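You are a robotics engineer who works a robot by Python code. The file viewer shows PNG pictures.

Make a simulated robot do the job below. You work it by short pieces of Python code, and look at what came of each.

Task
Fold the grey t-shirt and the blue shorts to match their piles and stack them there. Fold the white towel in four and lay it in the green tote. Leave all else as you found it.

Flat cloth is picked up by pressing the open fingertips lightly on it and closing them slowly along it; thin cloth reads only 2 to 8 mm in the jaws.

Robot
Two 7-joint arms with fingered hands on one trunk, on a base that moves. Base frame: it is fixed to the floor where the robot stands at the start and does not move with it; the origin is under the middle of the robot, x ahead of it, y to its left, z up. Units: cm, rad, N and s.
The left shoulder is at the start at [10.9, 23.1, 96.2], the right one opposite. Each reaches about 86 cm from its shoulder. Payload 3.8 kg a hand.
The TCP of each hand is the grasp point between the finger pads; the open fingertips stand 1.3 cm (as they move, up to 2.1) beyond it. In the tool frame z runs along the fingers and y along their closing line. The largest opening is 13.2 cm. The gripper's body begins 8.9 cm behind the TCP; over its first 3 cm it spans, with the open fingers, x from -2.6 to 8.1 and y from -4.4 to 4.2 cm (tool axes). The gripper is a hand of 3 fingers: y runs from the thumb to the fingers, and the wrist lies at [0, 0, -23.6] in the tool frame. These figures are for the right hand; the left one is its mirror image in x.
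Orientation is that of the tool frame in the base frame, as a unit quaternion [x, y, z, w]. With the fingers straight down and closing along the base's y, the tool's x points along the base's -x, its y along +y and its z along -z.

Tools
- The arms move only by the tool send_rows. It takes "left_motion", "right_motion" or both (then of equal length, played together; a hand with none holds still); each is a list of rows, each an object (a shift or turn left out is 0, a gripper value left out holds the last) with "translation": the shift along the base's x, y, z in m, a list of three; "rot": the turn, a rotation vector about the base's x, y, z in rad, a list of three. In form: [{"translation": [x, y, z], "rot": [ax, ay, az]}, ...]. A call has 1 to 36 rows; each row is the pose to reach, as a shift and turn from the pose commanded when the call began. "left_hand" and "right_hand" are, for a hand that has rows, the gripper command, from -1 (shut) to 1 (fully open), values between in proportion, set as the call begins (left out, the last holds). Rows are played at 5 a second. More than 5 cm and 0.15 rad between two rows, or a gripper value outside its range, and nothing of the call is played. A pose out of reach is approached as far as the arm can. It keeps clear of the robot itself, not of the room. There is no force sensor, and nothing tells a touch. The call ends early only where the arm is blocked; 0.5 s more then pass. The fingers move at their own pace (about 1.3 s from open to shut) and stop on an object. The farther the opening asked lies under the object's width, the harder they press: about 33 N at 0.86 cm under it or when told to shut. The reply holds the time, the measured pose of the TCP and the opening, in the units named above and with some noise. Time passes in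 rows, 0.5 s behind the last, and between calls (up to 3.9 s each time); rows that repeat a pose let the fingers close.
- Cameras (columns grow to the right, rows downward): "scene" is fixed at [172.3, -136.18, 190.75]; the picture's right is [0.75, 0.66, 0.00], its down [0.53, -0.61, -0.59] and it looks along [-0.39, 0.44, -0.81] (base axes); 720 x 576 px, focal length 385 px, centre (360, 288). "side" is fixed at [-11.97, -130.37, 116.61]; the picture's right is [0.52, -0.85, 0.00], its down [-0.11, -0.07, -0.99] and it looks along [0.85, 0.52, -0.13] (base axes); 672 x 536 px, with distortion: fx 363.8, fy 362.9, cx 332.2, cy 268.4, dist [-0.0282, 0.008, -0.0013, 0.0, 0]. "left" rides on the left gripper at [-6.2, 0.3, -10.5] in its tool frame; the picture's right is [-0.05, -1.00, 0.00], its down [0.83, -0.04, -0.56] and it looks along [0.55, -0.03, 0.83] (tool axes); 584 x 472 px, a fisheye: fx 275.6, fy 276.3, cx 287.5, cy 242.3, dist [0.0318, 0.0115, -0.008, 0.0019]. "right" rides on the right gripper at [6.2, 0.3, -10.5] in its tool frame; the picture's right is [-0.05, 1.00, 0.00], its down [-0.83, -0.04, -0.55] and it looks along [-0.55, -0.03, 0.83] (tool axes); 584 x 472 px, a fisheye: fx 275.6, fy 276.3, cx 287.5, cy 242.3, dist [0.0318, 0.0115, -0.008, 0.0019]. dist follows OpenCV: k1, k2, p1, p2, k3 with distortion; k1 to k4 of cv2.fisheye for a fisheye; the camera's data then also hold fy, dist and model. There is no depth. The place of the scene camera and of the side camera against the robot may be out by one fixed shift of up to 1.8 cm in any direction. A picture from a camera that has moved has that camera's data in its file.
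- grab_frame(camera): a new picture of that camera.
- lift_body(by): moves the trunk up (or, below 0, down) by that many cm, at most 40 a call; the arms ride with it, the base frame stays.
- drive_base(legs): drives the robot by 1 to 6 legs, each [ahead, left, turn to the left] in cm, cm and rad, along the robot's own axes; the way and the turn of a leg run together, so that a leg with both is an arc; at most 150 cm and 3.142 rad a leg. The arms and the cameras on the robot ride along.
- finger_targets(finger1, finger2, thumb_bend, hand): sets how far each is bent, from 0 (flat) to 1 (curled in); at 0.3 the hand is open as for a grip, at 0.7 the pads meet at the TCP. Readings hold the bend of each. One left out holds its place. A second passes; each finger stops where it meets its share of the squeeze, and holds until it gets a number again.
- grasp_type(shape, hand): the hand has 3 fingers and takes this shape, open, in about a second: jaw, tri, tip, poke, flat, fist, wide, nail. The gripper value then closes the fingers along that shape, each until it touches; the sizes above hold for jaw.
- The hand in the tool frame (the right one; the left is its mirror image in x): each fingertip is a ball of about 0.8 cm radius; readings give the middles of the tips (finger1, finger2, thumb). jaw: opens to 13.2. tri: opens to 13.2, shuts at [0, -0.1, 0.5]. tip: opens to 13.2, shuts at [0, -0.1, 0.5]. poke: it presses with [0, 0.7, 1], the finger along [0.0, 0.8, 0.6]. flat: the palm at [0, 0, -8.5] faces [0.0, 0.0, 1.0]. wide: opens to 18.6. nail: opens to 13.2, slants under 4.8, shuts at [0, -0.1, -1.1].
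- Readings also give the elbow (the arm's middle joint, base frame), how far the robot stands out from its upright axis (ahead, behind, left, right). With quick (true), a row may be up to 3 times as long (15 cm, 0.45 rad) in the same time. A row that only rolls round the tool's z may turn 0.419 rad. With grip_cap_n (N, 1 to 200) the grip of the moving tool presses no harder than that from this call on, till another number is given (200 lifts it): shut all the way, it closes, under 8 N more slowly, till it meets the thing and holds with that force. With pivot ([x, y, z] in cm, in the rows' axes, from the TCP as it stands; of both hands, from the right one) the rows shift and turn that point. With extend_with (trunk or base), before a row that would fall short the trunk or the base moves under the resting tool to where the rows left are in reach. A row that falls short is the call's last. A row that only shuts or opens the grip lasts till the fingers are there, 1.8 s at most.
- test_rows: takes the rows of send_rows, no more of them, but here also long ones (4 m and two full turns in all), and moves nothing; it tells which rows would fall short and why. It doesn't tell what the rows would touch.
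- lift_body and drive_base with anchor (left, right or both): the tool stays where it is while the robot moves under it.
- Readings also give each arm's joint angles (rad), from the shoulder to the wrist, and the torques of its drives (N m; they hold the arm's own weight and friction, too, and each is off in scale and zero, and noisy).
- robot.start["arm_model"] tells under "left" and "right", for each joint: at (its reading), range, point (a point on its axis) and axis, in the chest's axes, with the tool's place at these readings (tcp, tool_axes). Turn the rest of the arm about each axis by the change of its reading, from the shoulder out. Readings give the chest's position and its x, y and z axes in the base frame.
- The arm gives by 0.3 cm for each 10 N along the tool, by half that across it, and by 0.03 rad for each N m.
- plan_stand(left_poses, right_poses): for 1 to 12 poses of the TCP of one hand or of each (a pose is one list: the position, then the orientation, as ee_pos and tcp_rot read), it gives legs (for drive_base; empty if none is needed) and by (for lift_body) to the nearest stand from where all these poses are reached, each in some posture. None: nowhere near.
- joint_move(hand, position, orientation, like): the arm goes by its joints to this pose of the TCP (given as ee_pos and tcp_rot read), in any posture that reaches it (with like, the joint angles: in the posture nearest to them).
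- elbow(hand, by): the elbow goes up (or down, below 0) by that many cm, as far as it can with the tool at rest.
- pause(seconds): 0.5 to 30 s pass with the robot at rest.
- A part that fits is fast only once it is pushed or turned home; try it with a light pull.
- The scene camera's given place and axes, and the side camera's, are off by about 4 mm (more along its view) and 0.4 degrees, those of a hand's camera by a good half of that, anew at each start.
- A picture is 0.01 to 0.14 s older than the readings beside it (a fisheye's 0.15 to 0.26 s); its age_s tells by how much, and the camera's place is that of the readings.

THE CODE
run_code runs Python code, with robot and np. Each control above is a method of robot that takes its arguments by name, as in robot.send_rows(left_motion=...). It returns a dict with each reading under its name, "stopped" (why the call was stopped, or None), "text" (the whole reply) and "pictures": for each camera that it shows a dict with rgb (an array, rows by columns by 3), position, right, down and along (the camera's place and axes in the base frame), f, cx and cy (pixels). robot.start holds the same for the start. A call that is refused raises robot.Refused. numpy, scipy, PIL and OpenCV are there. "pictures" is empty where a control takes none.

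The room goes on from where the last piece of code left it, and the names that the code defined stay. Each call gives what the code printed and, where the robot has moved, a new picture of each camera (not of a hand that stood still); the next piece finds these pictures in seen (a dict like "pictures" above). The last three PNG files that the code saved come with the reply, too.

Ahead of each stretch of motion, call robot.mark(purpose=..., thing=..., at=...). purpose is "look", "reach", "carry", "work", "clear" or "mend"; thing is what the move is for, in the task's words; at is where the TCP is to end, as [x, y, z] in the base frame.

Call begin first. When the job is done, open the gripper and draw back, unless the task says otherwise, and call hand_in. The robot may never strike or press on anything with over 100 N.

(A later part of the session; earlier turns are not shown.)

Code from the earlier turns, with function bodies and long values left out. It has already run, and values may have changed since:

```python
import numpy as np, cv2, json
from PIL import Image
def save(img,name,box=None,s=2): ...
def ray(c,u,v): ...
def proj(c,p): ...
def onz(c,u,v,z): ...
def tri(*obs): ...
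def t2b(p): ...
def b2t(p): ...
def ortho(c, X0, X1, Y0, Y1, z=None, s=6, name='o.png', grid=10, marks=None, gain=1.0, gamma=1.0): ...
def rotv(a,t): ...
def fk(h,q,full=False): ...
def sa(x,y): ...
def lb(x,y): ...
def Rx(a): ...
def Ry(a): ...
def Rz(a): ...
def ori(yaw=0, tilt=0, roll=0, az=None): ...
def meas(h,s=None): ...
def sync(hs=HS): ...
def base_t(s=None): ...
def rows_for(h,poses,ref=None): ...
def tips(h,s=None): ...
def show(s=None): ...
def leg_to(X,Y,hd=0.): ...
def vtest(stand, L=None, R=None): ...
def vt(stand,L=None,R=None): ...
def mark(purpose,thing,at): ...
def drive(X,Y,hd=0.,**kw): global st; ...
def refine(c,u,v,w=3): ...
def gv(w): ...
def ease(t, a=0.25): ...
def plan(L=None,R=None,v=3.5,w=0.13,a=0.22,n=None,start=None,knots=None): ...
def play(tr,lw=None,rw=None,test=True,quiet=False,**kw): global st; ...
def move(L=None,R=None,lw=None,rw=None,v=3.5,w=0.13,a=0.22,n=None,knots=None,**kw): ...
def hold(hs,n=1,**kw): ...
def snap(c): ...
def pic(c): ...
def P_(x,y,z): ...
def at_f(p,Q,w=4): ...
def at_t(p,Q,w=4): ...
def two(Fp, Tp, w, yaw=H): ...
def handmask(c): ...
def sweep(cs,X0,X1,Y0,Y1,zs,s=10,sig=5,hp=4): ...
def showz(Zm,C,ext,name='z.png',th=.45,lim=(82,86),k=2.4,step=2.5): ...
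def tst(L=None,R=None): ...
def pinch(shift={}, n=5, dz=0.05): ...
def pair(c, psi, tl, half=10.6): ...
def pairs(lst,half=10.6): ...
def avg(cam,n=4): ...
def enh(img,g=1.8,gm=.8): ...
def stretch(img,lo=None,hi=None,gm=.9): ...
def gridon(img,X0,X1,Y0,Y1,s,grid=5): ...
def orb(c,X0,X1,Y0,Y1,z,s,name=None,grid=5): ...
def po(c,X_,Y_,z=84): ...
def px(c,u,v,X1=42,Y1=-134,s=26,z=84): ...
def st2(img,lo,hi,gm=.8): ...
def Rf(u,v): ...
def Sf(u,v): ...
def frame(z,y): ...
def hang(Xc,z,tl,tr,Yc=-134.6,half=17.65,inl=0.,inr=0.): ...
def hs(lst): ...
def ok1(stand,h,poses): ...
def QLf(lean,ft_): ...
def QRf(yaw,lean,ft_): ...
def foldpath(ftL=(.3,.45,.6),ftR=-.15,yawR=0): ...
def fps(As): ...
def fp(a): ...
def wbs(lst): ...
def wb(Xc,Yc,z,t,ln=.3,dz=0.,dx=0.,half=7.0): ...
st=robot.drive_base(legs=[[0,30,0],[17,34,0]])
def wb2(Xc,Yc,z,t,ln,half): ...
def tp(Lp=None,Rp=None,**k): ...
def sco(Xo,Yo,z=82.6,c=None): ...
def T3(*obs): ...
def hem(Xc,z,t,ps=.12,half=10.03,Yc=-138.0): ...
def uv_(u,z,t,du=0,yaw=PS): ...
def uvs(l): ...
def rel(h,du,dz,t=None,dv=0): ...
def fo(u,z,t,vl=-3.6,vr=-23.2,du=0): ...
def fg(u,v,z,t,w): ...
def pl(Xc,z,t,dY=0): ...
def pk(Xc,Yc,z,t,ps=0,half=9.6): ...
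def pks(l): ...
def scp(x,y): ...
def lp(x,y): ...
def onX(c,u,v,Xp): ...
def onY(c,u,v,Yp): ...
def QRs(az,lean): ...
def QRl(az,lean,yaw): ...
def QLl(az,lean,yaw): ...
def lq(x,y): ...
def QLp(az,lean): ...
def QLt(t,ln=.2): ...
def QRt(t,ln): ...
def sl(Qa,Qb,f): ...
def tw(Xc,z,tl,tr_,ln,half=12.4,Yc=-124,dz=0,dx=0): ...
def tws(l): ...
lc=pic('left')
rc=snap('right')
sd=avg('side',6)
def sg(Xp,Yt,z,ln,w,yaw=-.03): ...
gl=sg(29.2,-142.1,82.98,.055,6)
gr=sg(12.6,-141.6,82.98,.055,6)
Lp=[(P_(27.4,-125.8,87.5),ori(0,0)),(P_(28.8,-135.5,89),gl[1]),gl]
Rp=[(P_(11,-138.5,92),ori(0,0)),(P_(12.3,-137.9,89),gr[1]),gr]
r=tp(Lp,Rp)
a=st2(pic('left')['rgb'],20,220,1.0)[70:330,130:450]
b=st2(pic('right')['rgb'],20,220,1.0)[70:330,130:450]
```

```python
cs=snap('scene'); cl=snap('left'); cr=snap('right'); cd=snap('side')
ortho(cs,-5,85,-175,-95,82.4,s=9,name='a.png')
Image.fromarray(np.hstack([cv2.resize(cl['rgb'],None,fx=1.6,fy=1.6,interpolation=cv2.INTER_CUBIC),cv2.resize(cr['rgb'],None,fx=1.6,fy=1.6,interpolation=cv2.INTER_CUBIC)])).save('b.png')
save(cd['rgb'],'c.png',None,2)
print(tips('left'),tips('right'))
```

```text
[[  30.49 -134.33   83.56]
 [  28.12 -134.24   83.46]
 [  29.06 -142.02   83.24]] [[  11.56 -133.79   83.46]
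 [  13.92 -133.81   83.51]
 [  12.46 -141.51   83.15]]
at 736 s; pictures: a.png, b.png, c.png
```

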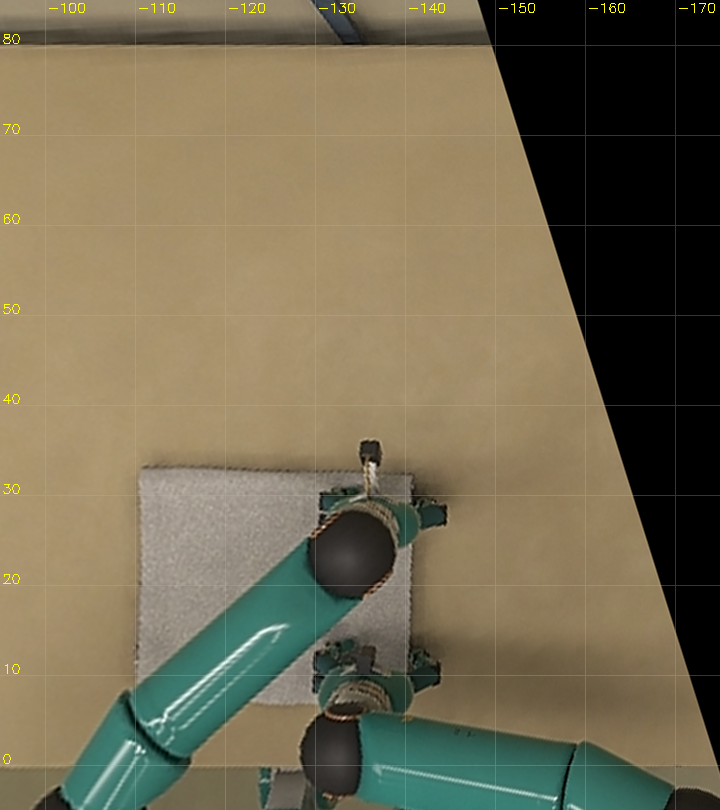

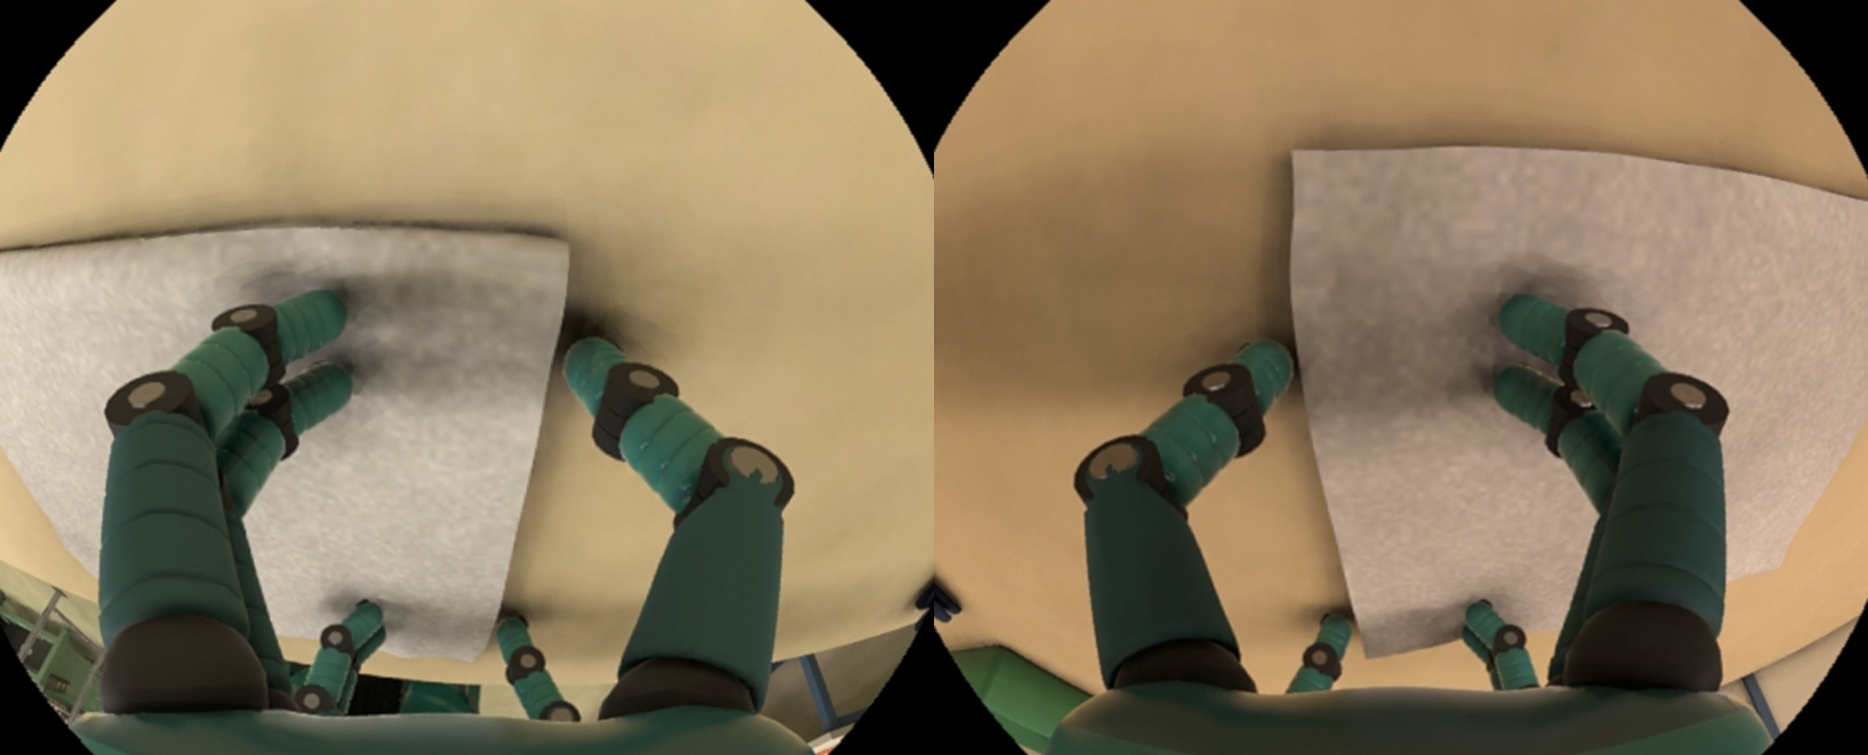

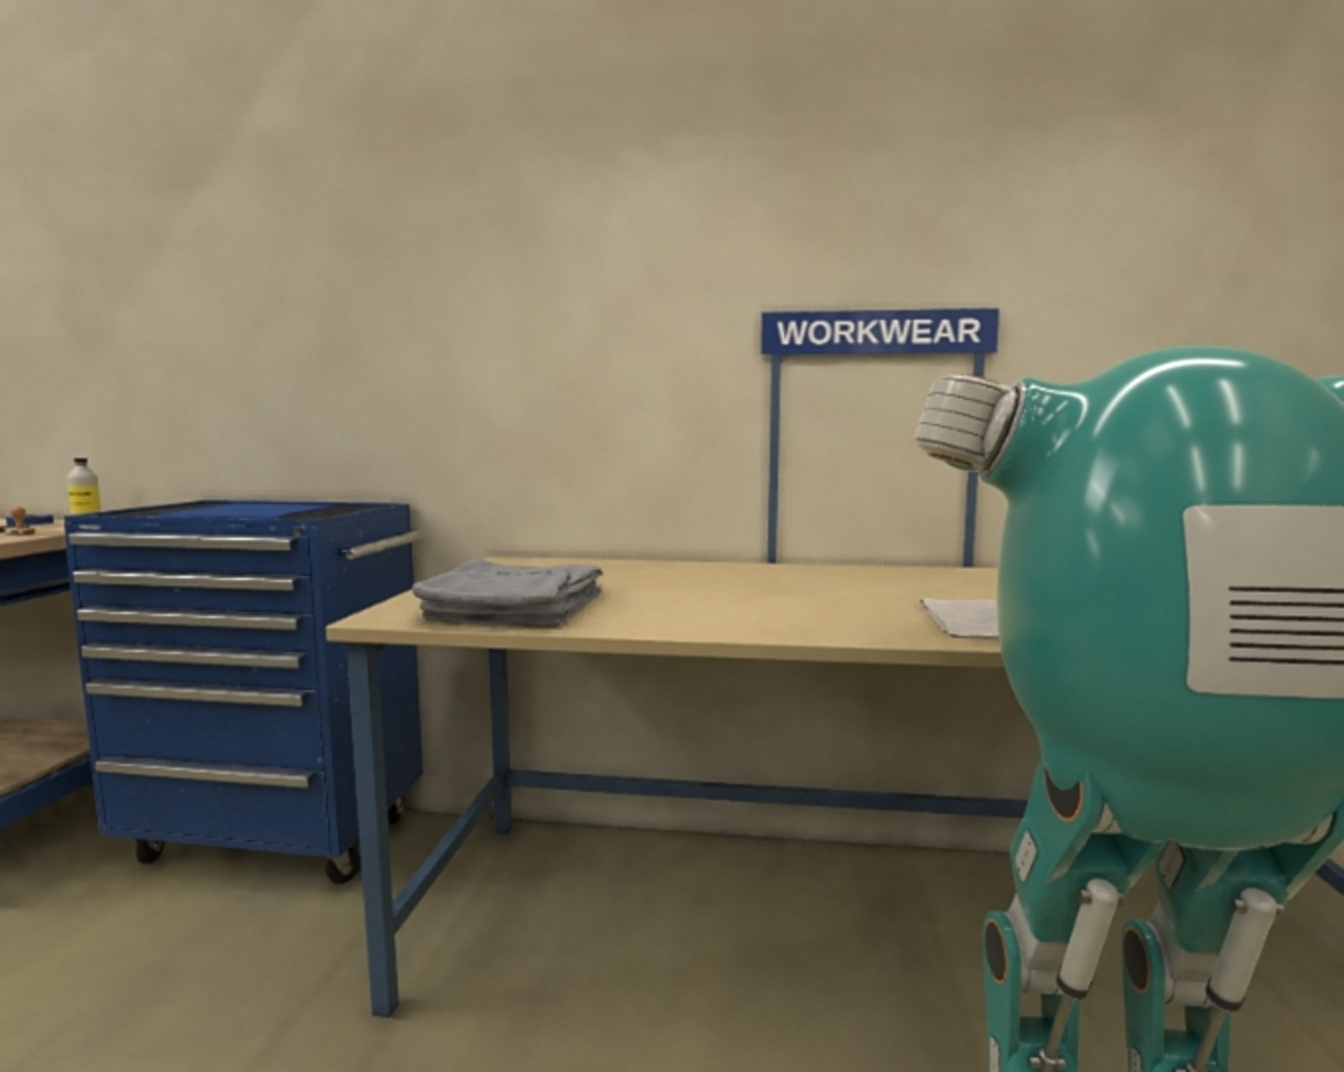

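```python
mark('reach','white towel',(12.6,-135.3,83.5))
def scoop(Xp,Yt,n=6,w0=6,w1=.7,trav=4.8):
    out=[]
    for i in range(1,n+1):
        f=min(1,i/(n-.8)); 
        out.append(sg(Xp+.03*trav*f,Yt+trav*f,82.98-.1*min(1,2*f),.055+.07*f,w0+(w1-w0)*f))
    return out
tr={'left':scoop(29.2,-142.1),'right':scoop(12.6,-141.6)}
print(tst(tr['left'],tr['right']))
for p,Q in tr['left']: print(p)
play(tr,test=True,quiet=True,lw=0,rw=0,grip_cap_n=7)
print(st['left_width'],st['right_width'])
hold(['left','right'],1,grip_cap_n=25,lw=0,rw=0)
print(tips('left'),tips('right'))
cl=snap('left'); cr=snap('right')
Image.fromarray(np.hstack([cv2.resize(cl['rgb'],None,fx=1.6,fy=1.6,interpolation=cv2.INTER_CUBIC),cv2.resize(cr['rgb'],None,fx=1.6,fy=1.6,interpolation=cv2.INTER_CUBIC)])).save('b.png')
```

```text
every row is in reach
[  29.33 -137.83   83.6 ]
[  29.34 -137.42   83.57]
[  29.35 -137.01   83.53]
[  29.36 -136.6    83.51]
[  29.38 -136.2    83.47]
[  29.38 -136.11   83.46]
2.37 2.44
t 738.6 stopped None base [ -24.5  -127.33    0.01] chest z 116.62
  left p [  29.48 -135.98   83.89] err [0.1  0.14 0.43] rerr 0.007 w 0.61 tipz [83.54 83.44 83.26] 
     q [ 1.72 -0.06 -1.38  0.47 -1.68  1.49 -0.72] tau [13.76  2.16  2.7   0.24  0.32 -0.84 -0.1 ] elb [   8.34 -118.49  112.67]
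  right p [  12.87 -135.45   83.75] err [0.09 0.17 0.29] rerr 0.003 w 0.93 tipz [83.41 83.51 83.16] 
     q [ 1.54  0.92 -1.51  2.08  1.38 -1.18 -0.02] tau [ 9.77  4.61  4.87  2.42  0.1  -0.29 -0.1 ] elb [   8.58 -166.84  115.7 ]
[[  30.69 -134.52   83.54]
 [  28.35 -134.32   83.44]
 [  29.4  -137.1    83.26]] [[  11.67 -133.86   83.41]
 [  14.18 -133.93   83.51]
 [  12.8  -136.8    83.16]]
at 739 s; pictures: scene, right, left, side, b.png
```

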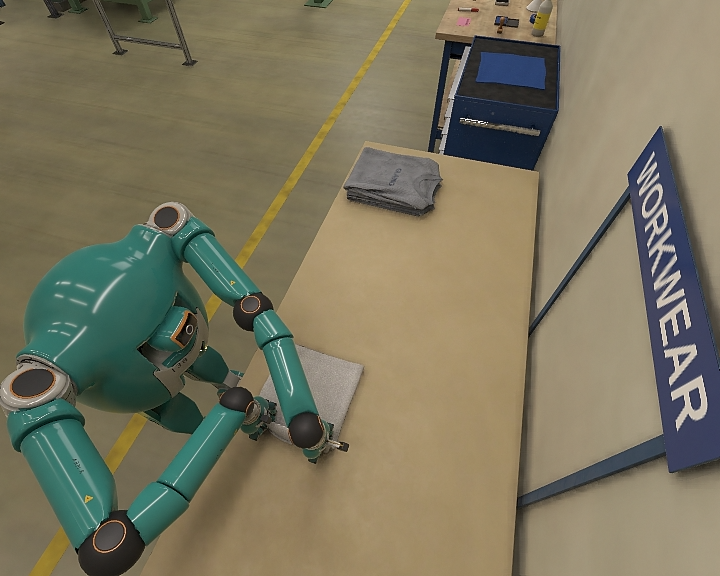

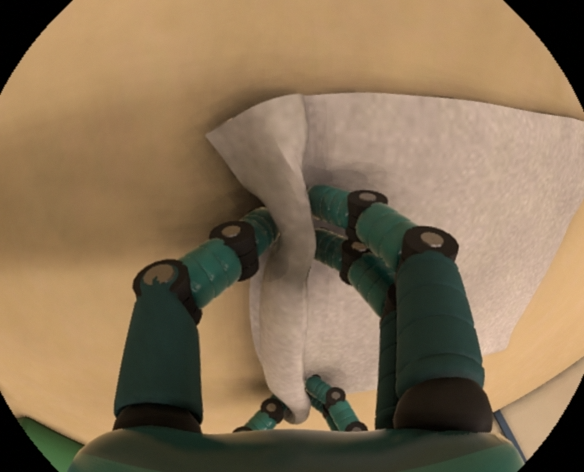

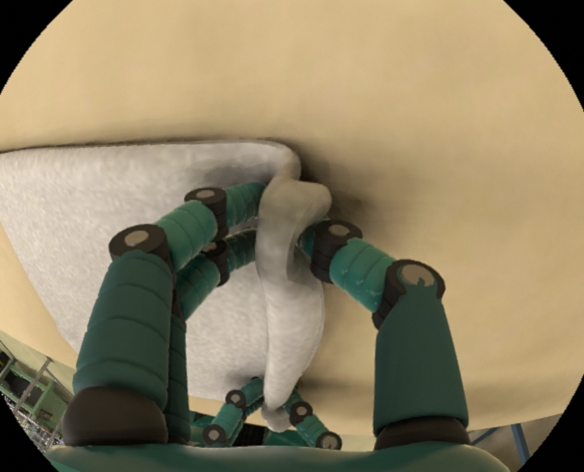

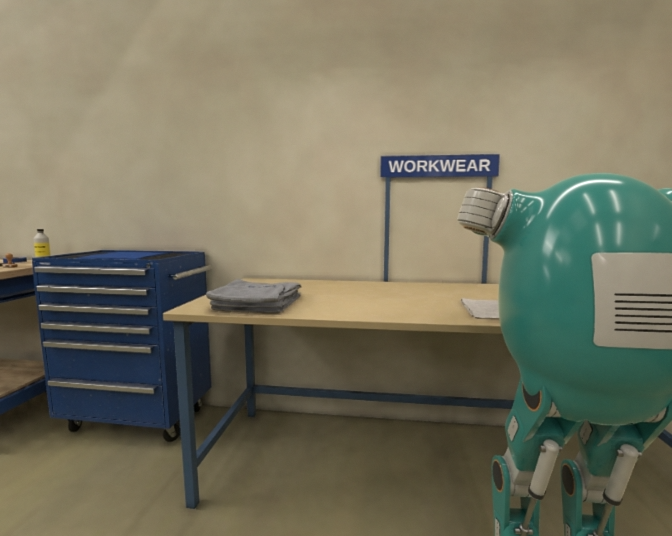

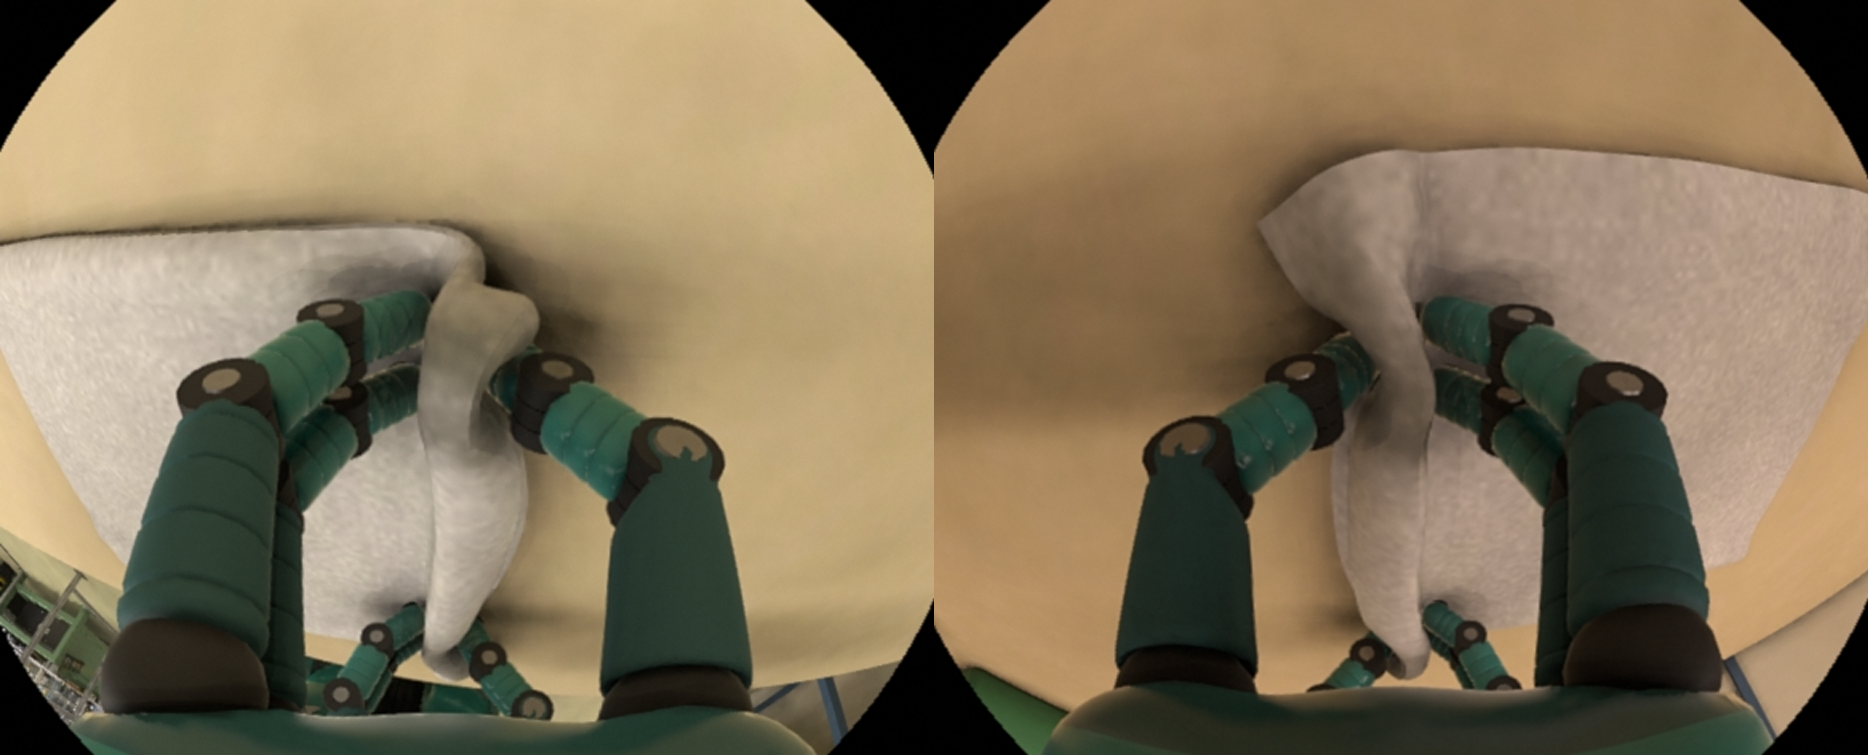

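```python
mark('work','white towel',(12.8,-116,85))
def fp(Xp,Yp,z,ln,yaw=-.03): return (np.array([Xp,Yp,z],float),Rz(yaw)@Rx(ln)@ori(0,0))
Lp=[fp(29.4,-134.9,87,.06),fp(29.4,-132.0,90.3,-.03)]
Rp=[fp(12.8,-134.4,87,.06),fp(12.8,-131.6,90.3,-.03)]
L2=[fp(29.5,-126,92,-.18),fp(29.6,-120,90,-.35),fp(29.6,-116.3,85.6,-.45)]
R2=[fp(13,-126,92,-.18),fp(13,-120,90,-.35),fp(13,-116.1,85.6,-.45)]
print(tp(Lp+L2,Rp+R2))
move(Lp,Rp,v=2.0)
cl=snap('left'); cr=snap('right'); cs=snap('scene')
Image.fromarray(np.hstack([cv2.resize(cl['rgb'],None,fx=1.6,fy=1.6,interpolation=cv2.INTER_CUBIC),cv2.resize(cr['rgb'],None,fx=1.6,fy=1.6,interpolation=cv2.INTER_CUBIC)])).save('b.png')
save(cs['rgb'],'a.png',(220,320,400,480),6)
```

```text
(10, 'every row is in reach')
t 741.1 stopped None base [ -24.5  -127.33    0.01] chest z 116.61
  left p [  29.29 -131.95   90.39] err [-0.11  0.05  0.09] rerr 0.004 w 0.54 tipz [89.82 89.97 90.14] 
     q [ 1.71  0.34 -1.29  1.06 -1.61  1.5  -0.54] tau [18.01  5.41  6.   -0.01 -0.02  0.05 -0.07] elb [  12.2  -106.84  115.54]
  right p [  12.95 -131.53   90.41] err [0.15 0.07 0.11] rerr 0.001 w 0.62 tipz [89.94 89.95 90.04] 
     q [ 1.73  0.75 -1.46  2.    1.56 -1.41  0.07] tau [12.5   4.86  7.7   1.27 -0.17  0.07 -0.01] elb [  11.05 -159.88  119.62]
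at 741 s; pictures: scene, right, left, side, b.png, a.png
```

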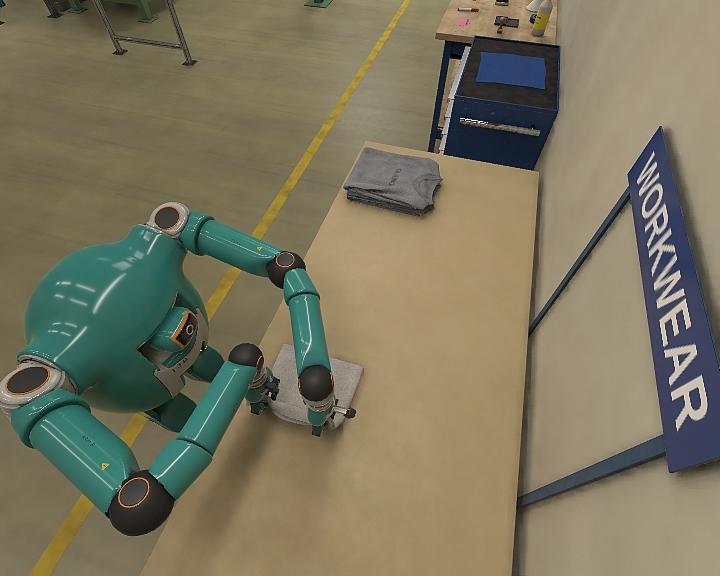

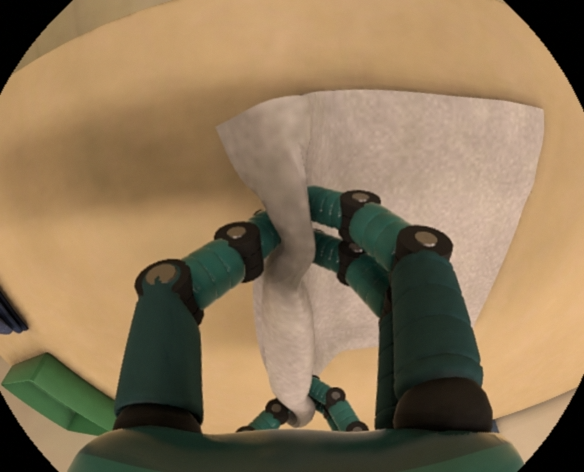

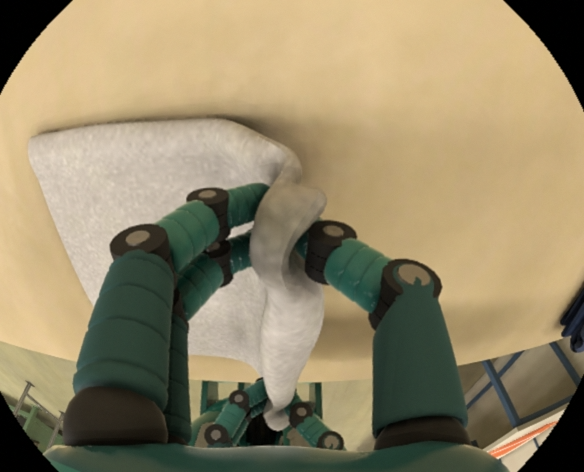

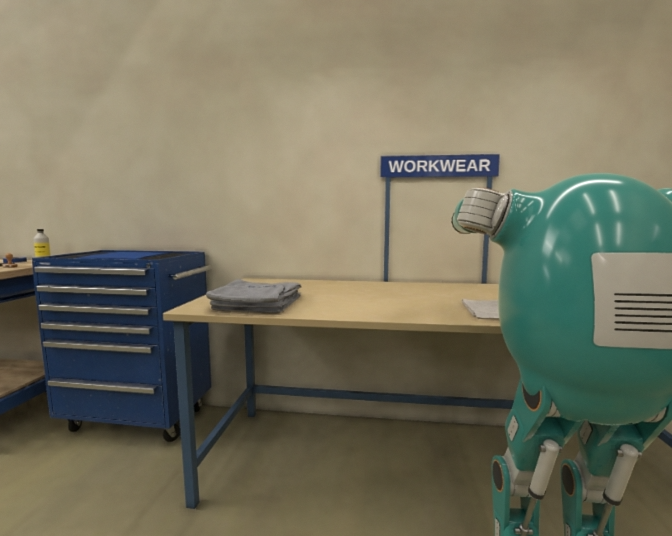

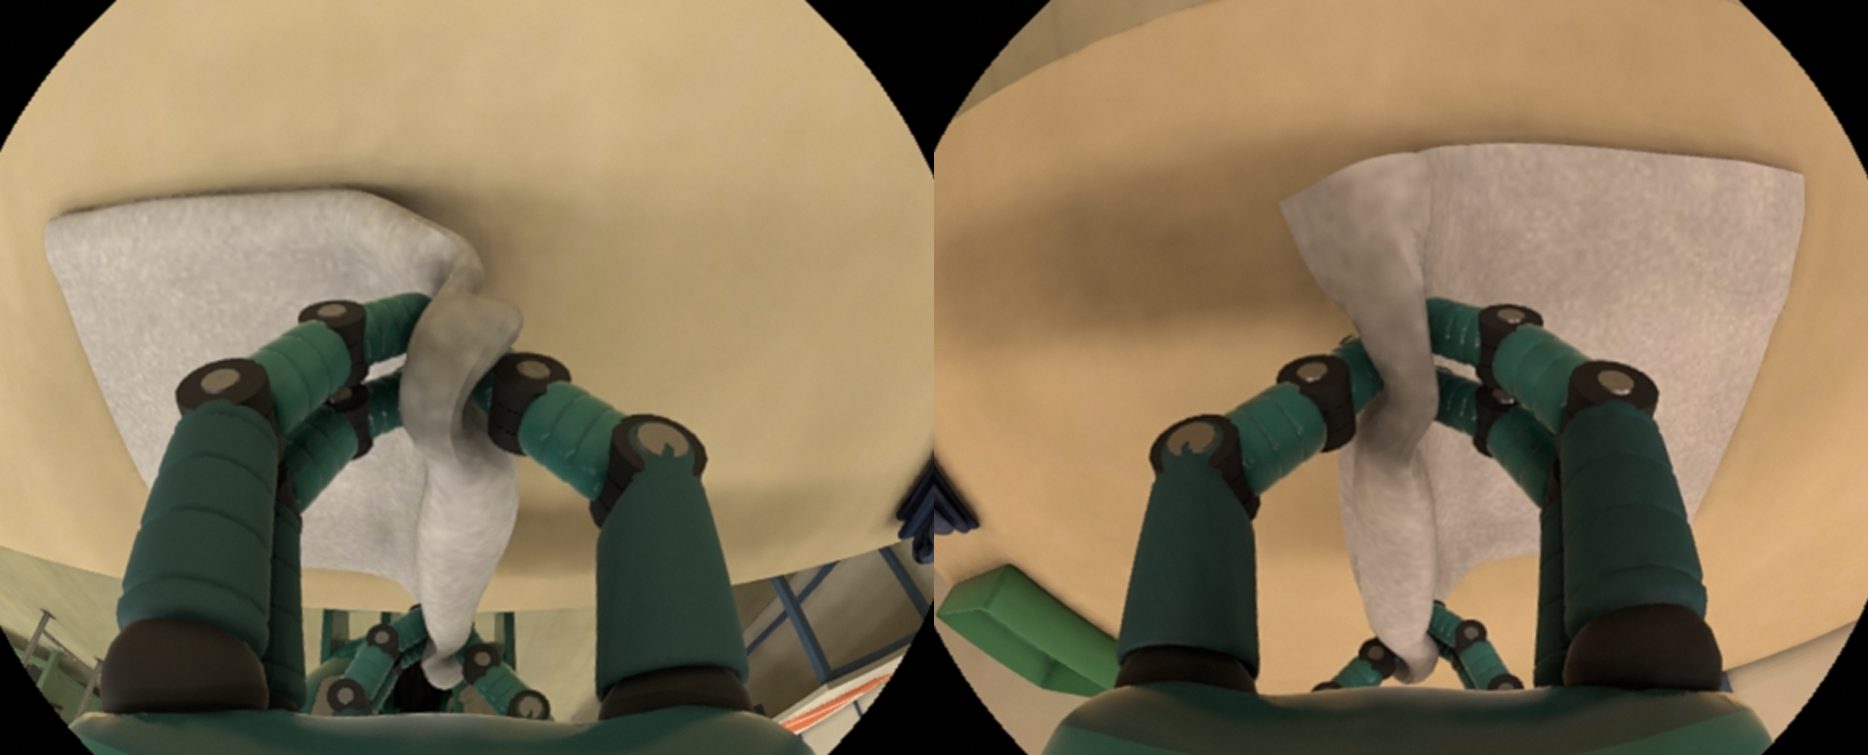

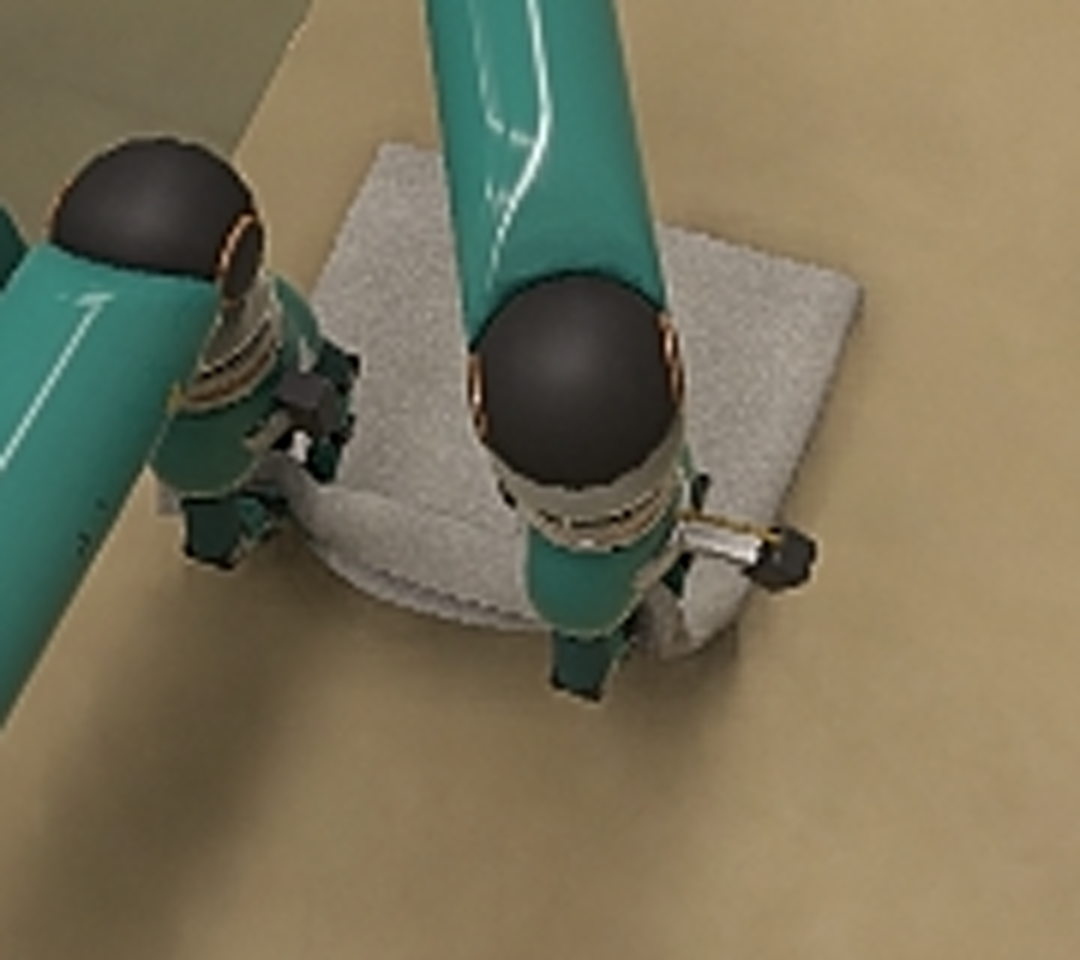

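```python
a=ortho(cs,0,42,-145,-103,82.6,s=14,name=None,grid=5)
b=ortho(cl,0,42,-145,-103,82.6,s=14,name=None,grid=5)
c=ortho(cr,0,42,-145,-103,82.6,s=14,name=None,grid=5)
Image.fromarray(np.hstack([a,b,c])).save('a.png')
```

```text
at 741 s; pictures: a.png
```

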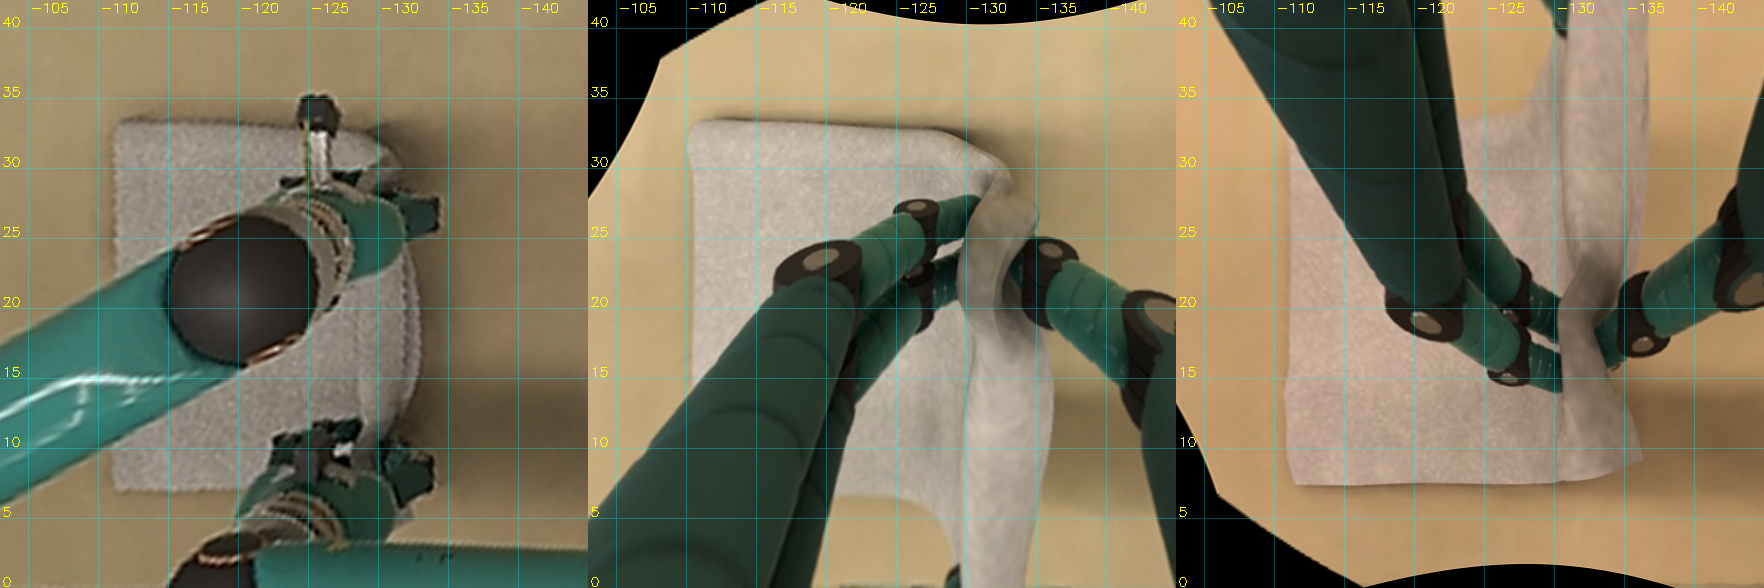

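```python
L2=[fp(29.5,-126.5,92,-.18,-.01),fp(29.7,-120.5,90,-.35,.01),fp(29.8,-116.7,85.6,-.45,.02)]
R2=[fp(13,-126.5,92,-.18,-.01),fp(13,-120.5,90,-.35,.01),fp(13.0,-116.9,85.6,-.45,.02)]
move(L2,R2,v=2.2)
cl=snap('left'); cr=snap('right'); cs=snap('scene')
Image.fromarray(np.hstack([cv2.resize(cl['rgb'],None,fx=1.6,fy=1.6,interpolation=cv2.INTER_CUBIC),cv2.resize(cr['rgb'],None,fx=1.6,fy=1.6,interpolation=cv2.INTER_CUBIC)])).save('b.png')
save(cs['rgb'],'c.png',(220,300,400,460),6)
a=ortho(cs,0,42,-140,-98,82.8,s=14,name=None,grid=5)
b=ortho(cl,0,42,-140,-98,82.8,s=14,name=None,grid=5)
c=ortho(cr,0,42,-140,-98,82.8,s=14,name=None,grid=5)
Image.fromarray(np.hstack([a,b,c])).save('a.png')
```

```text
t 743.7 stopped None base [ -24.5  -127.33    0.01] chest z 116.65
  left p [  29.61 -116.56   85.51] err [-0.19  0.14 -0.09] rerr 0.004 w 0.53 tipz [84.62 84.62 85.53] 
     q [ 1.3   0.86 -1.08  1.41 -1.47  1.19 -0.84] tau [16.47  6.39  7.09  0.53 -0.21 -0.7  -0.08] elb [  6.52 -87.32 109.57]
  right p [  12.95 -116.66   85.53] err [-0.05  0.24 -0.07] rerr 0.004 w 0.6 tipz [84.66 84.69 85.66] 
     q [ 1.85 -0.07 -1.6   1.08  1.64 -1.71 -0.07] tau [11.96  3.51  6.62  1.21  0.37 -0.28 -0.04] elb [   7.96 -134.86  115.6 ]
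at 744 s; pictures: scene, right, left, side, b.png, c.png, a.png
```

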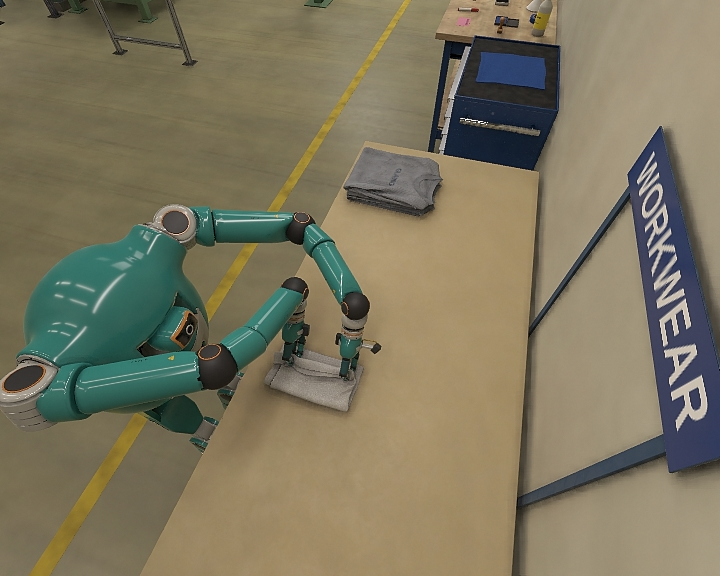

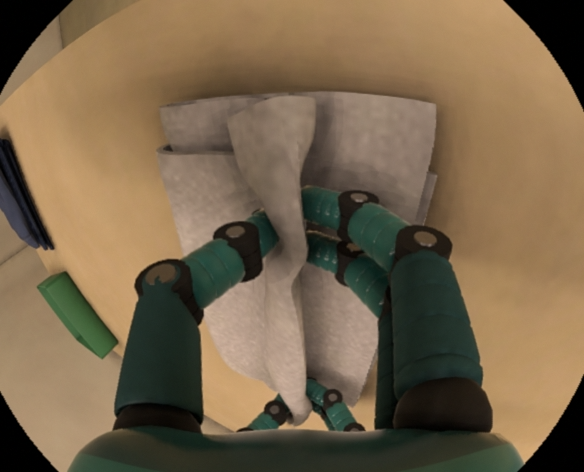

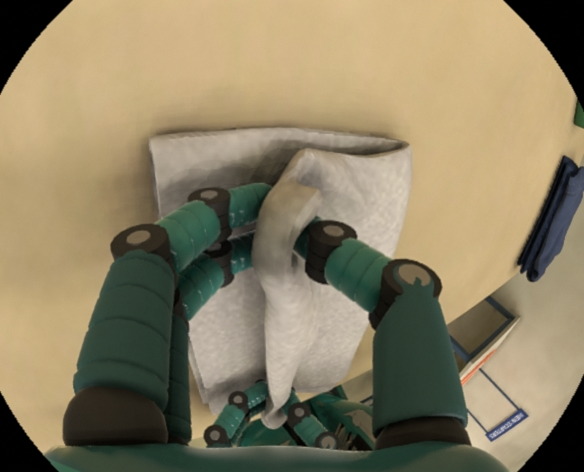

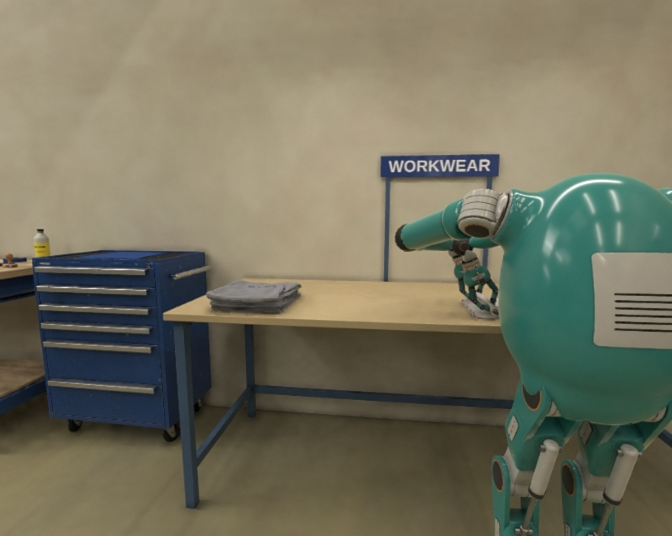

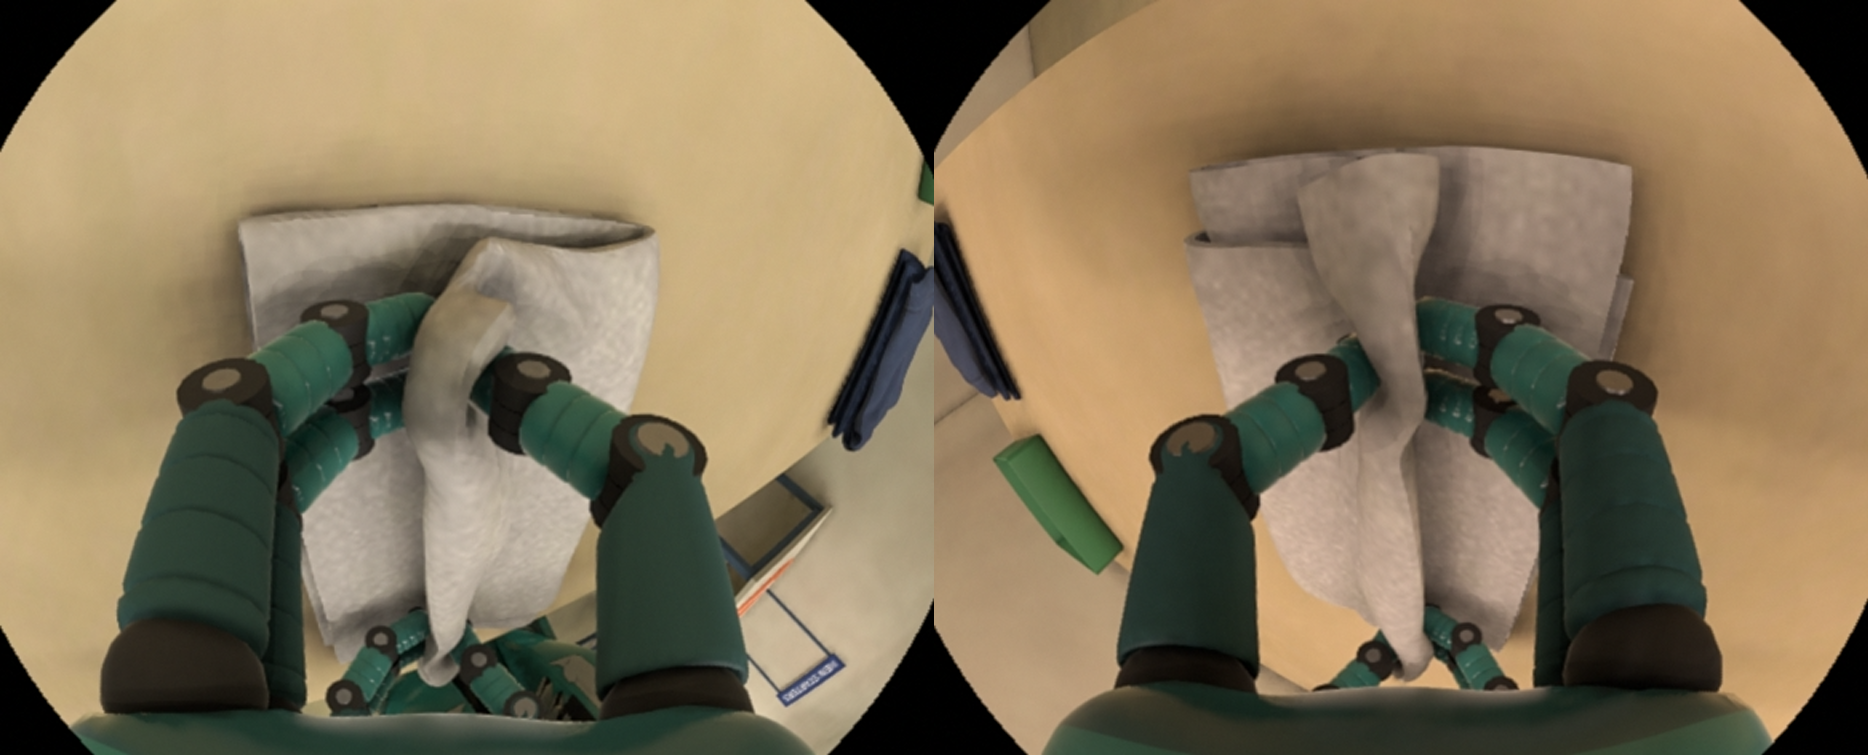

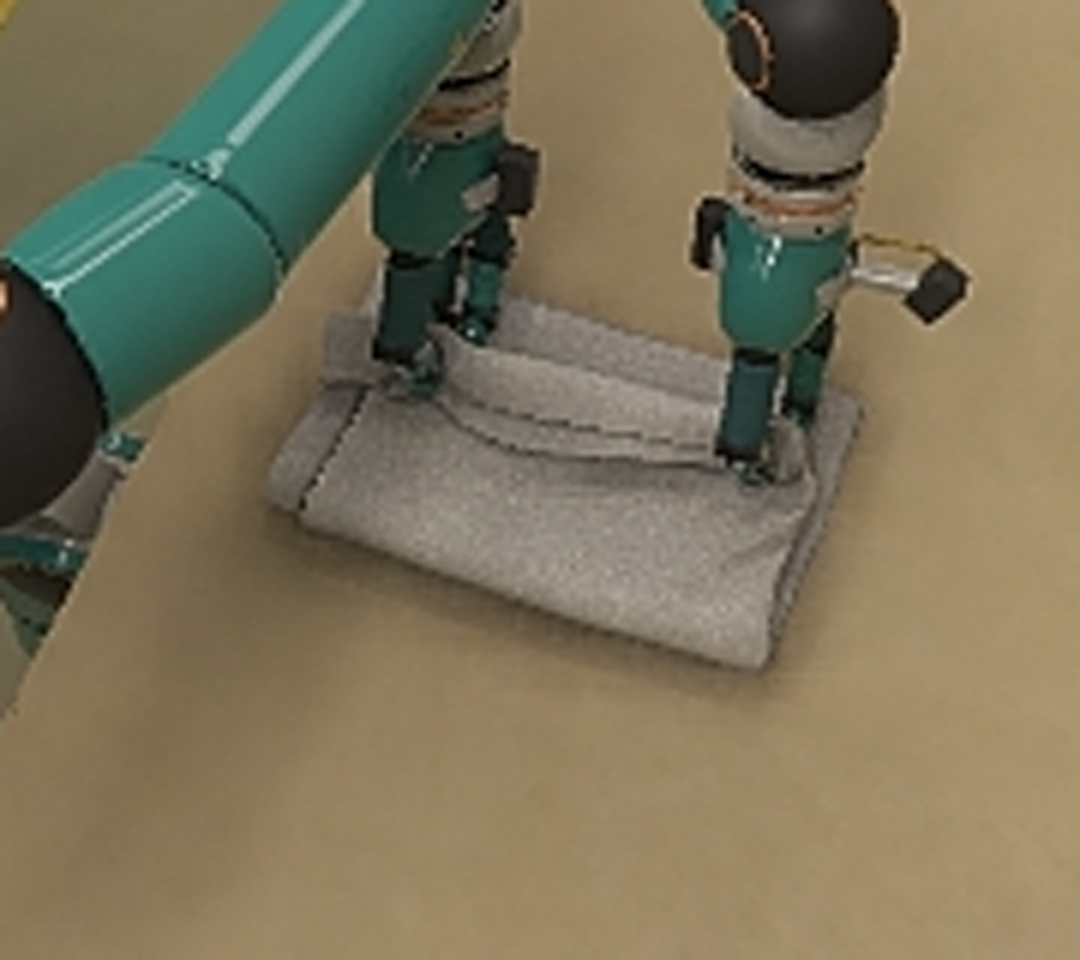

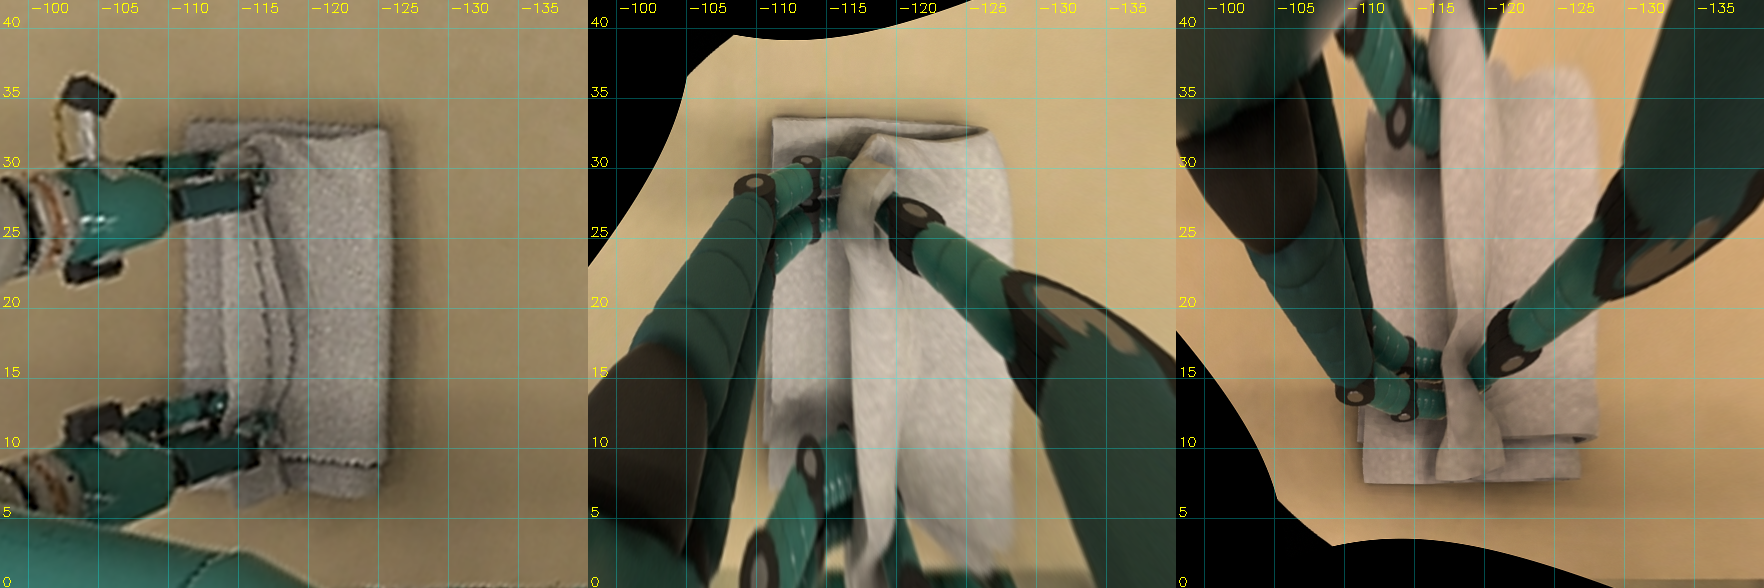

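```python
mark('clear','white towel',(13,-105,92))
def sw(Xp): return [fp(Xp,-115.2,85.8,-.45,.02),fp(Xp,-110,86,-.42,.02),fp(Xp,-106.5,88,-.38,.02),fp(Xp,-105.5,93,-.3,.02)]
move(sw(29.8),sw(13.0),lw=3.6,rw=3.6,knots=[2.5,3,2,2.2],n=11)
cl=snap('left'); cr=snap('right'); cs=snap('scene')
Image.fromarray(np.hstack([cv2.resize(cl['rgb'],None,fx=1.6,fy=1.6,interpolation=cv2.INTER_CUBIC),cv2.resize(cr['rgb'],None,fx=1.6,fy=1.6,interpolation=cv2.INTER_CUBIC)])).save('b.png')
save(cs['rgb'],'c.png',(220,300,400,460),6)
a=ortho(cs,0,42,-140,-98,83.2,s=14,name=None,grid=5)
b=ortho(cl,0,42,-140,-98,83.2,s=14,name=None,grid=5)
c=ortho(cr,0,42,-140,-98,83.2,s=14,name=None,grid=5)
Image.fromarray(np.hstack([a,b,c])).save('a.png')
```

```text
NOT PLAYED: right hand would fall short: row 7, 8, 9 (row 7: the arm would meet the robot's body; short by 1.5 cm and 0.017 rad; another posture of the arm reaches the last pose; with extend_with the robot looks for a place from which the rows are in reach)
left fingertips at the last pose, as now bent (base frame): [[135.9, -93.4, 92.3], [133.7, -94.4, 92.3], [135.5, -95.5, 92.9]]
right fingertips at the last pose, as now bent (base frame): [[118.4, -101.2, 92.3], [120.6, -100.2, 92.3], [120.4, -102.5, 92.9]]
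Traceback (most recent call last):
  File "code242", line 3, in <module>
    move(sw(29.8),sw(13.0),lw=3.6,rw=3.6,knots=[2.5,3,2,2.2],n=11)
    ~~~~^^^^^^^^^^^^^^^^^^^^^^^^^^^^^^^^^^^^^^^^^^^^^^^^^^^^^^^^^^
  File "code13", line 47, in move
    play(plan(L,R,v,w,a,n,knots=knots),lw,rw,**kw)
    ~~~~^^^^^^^^^^^^^^^^^^^^^^^^^^^^^^^^^^^^^^^^^^
  File "code13", line 35, in play
    print('NOT PLAYED:',t); raise RuntimeError('out of reach')
                            ^^^^^^^^^^^^^^^^^^^^^^^^^^^^^^^^^^
RuntimeError: out of reach
at 744 s; pictures: scene, side
```

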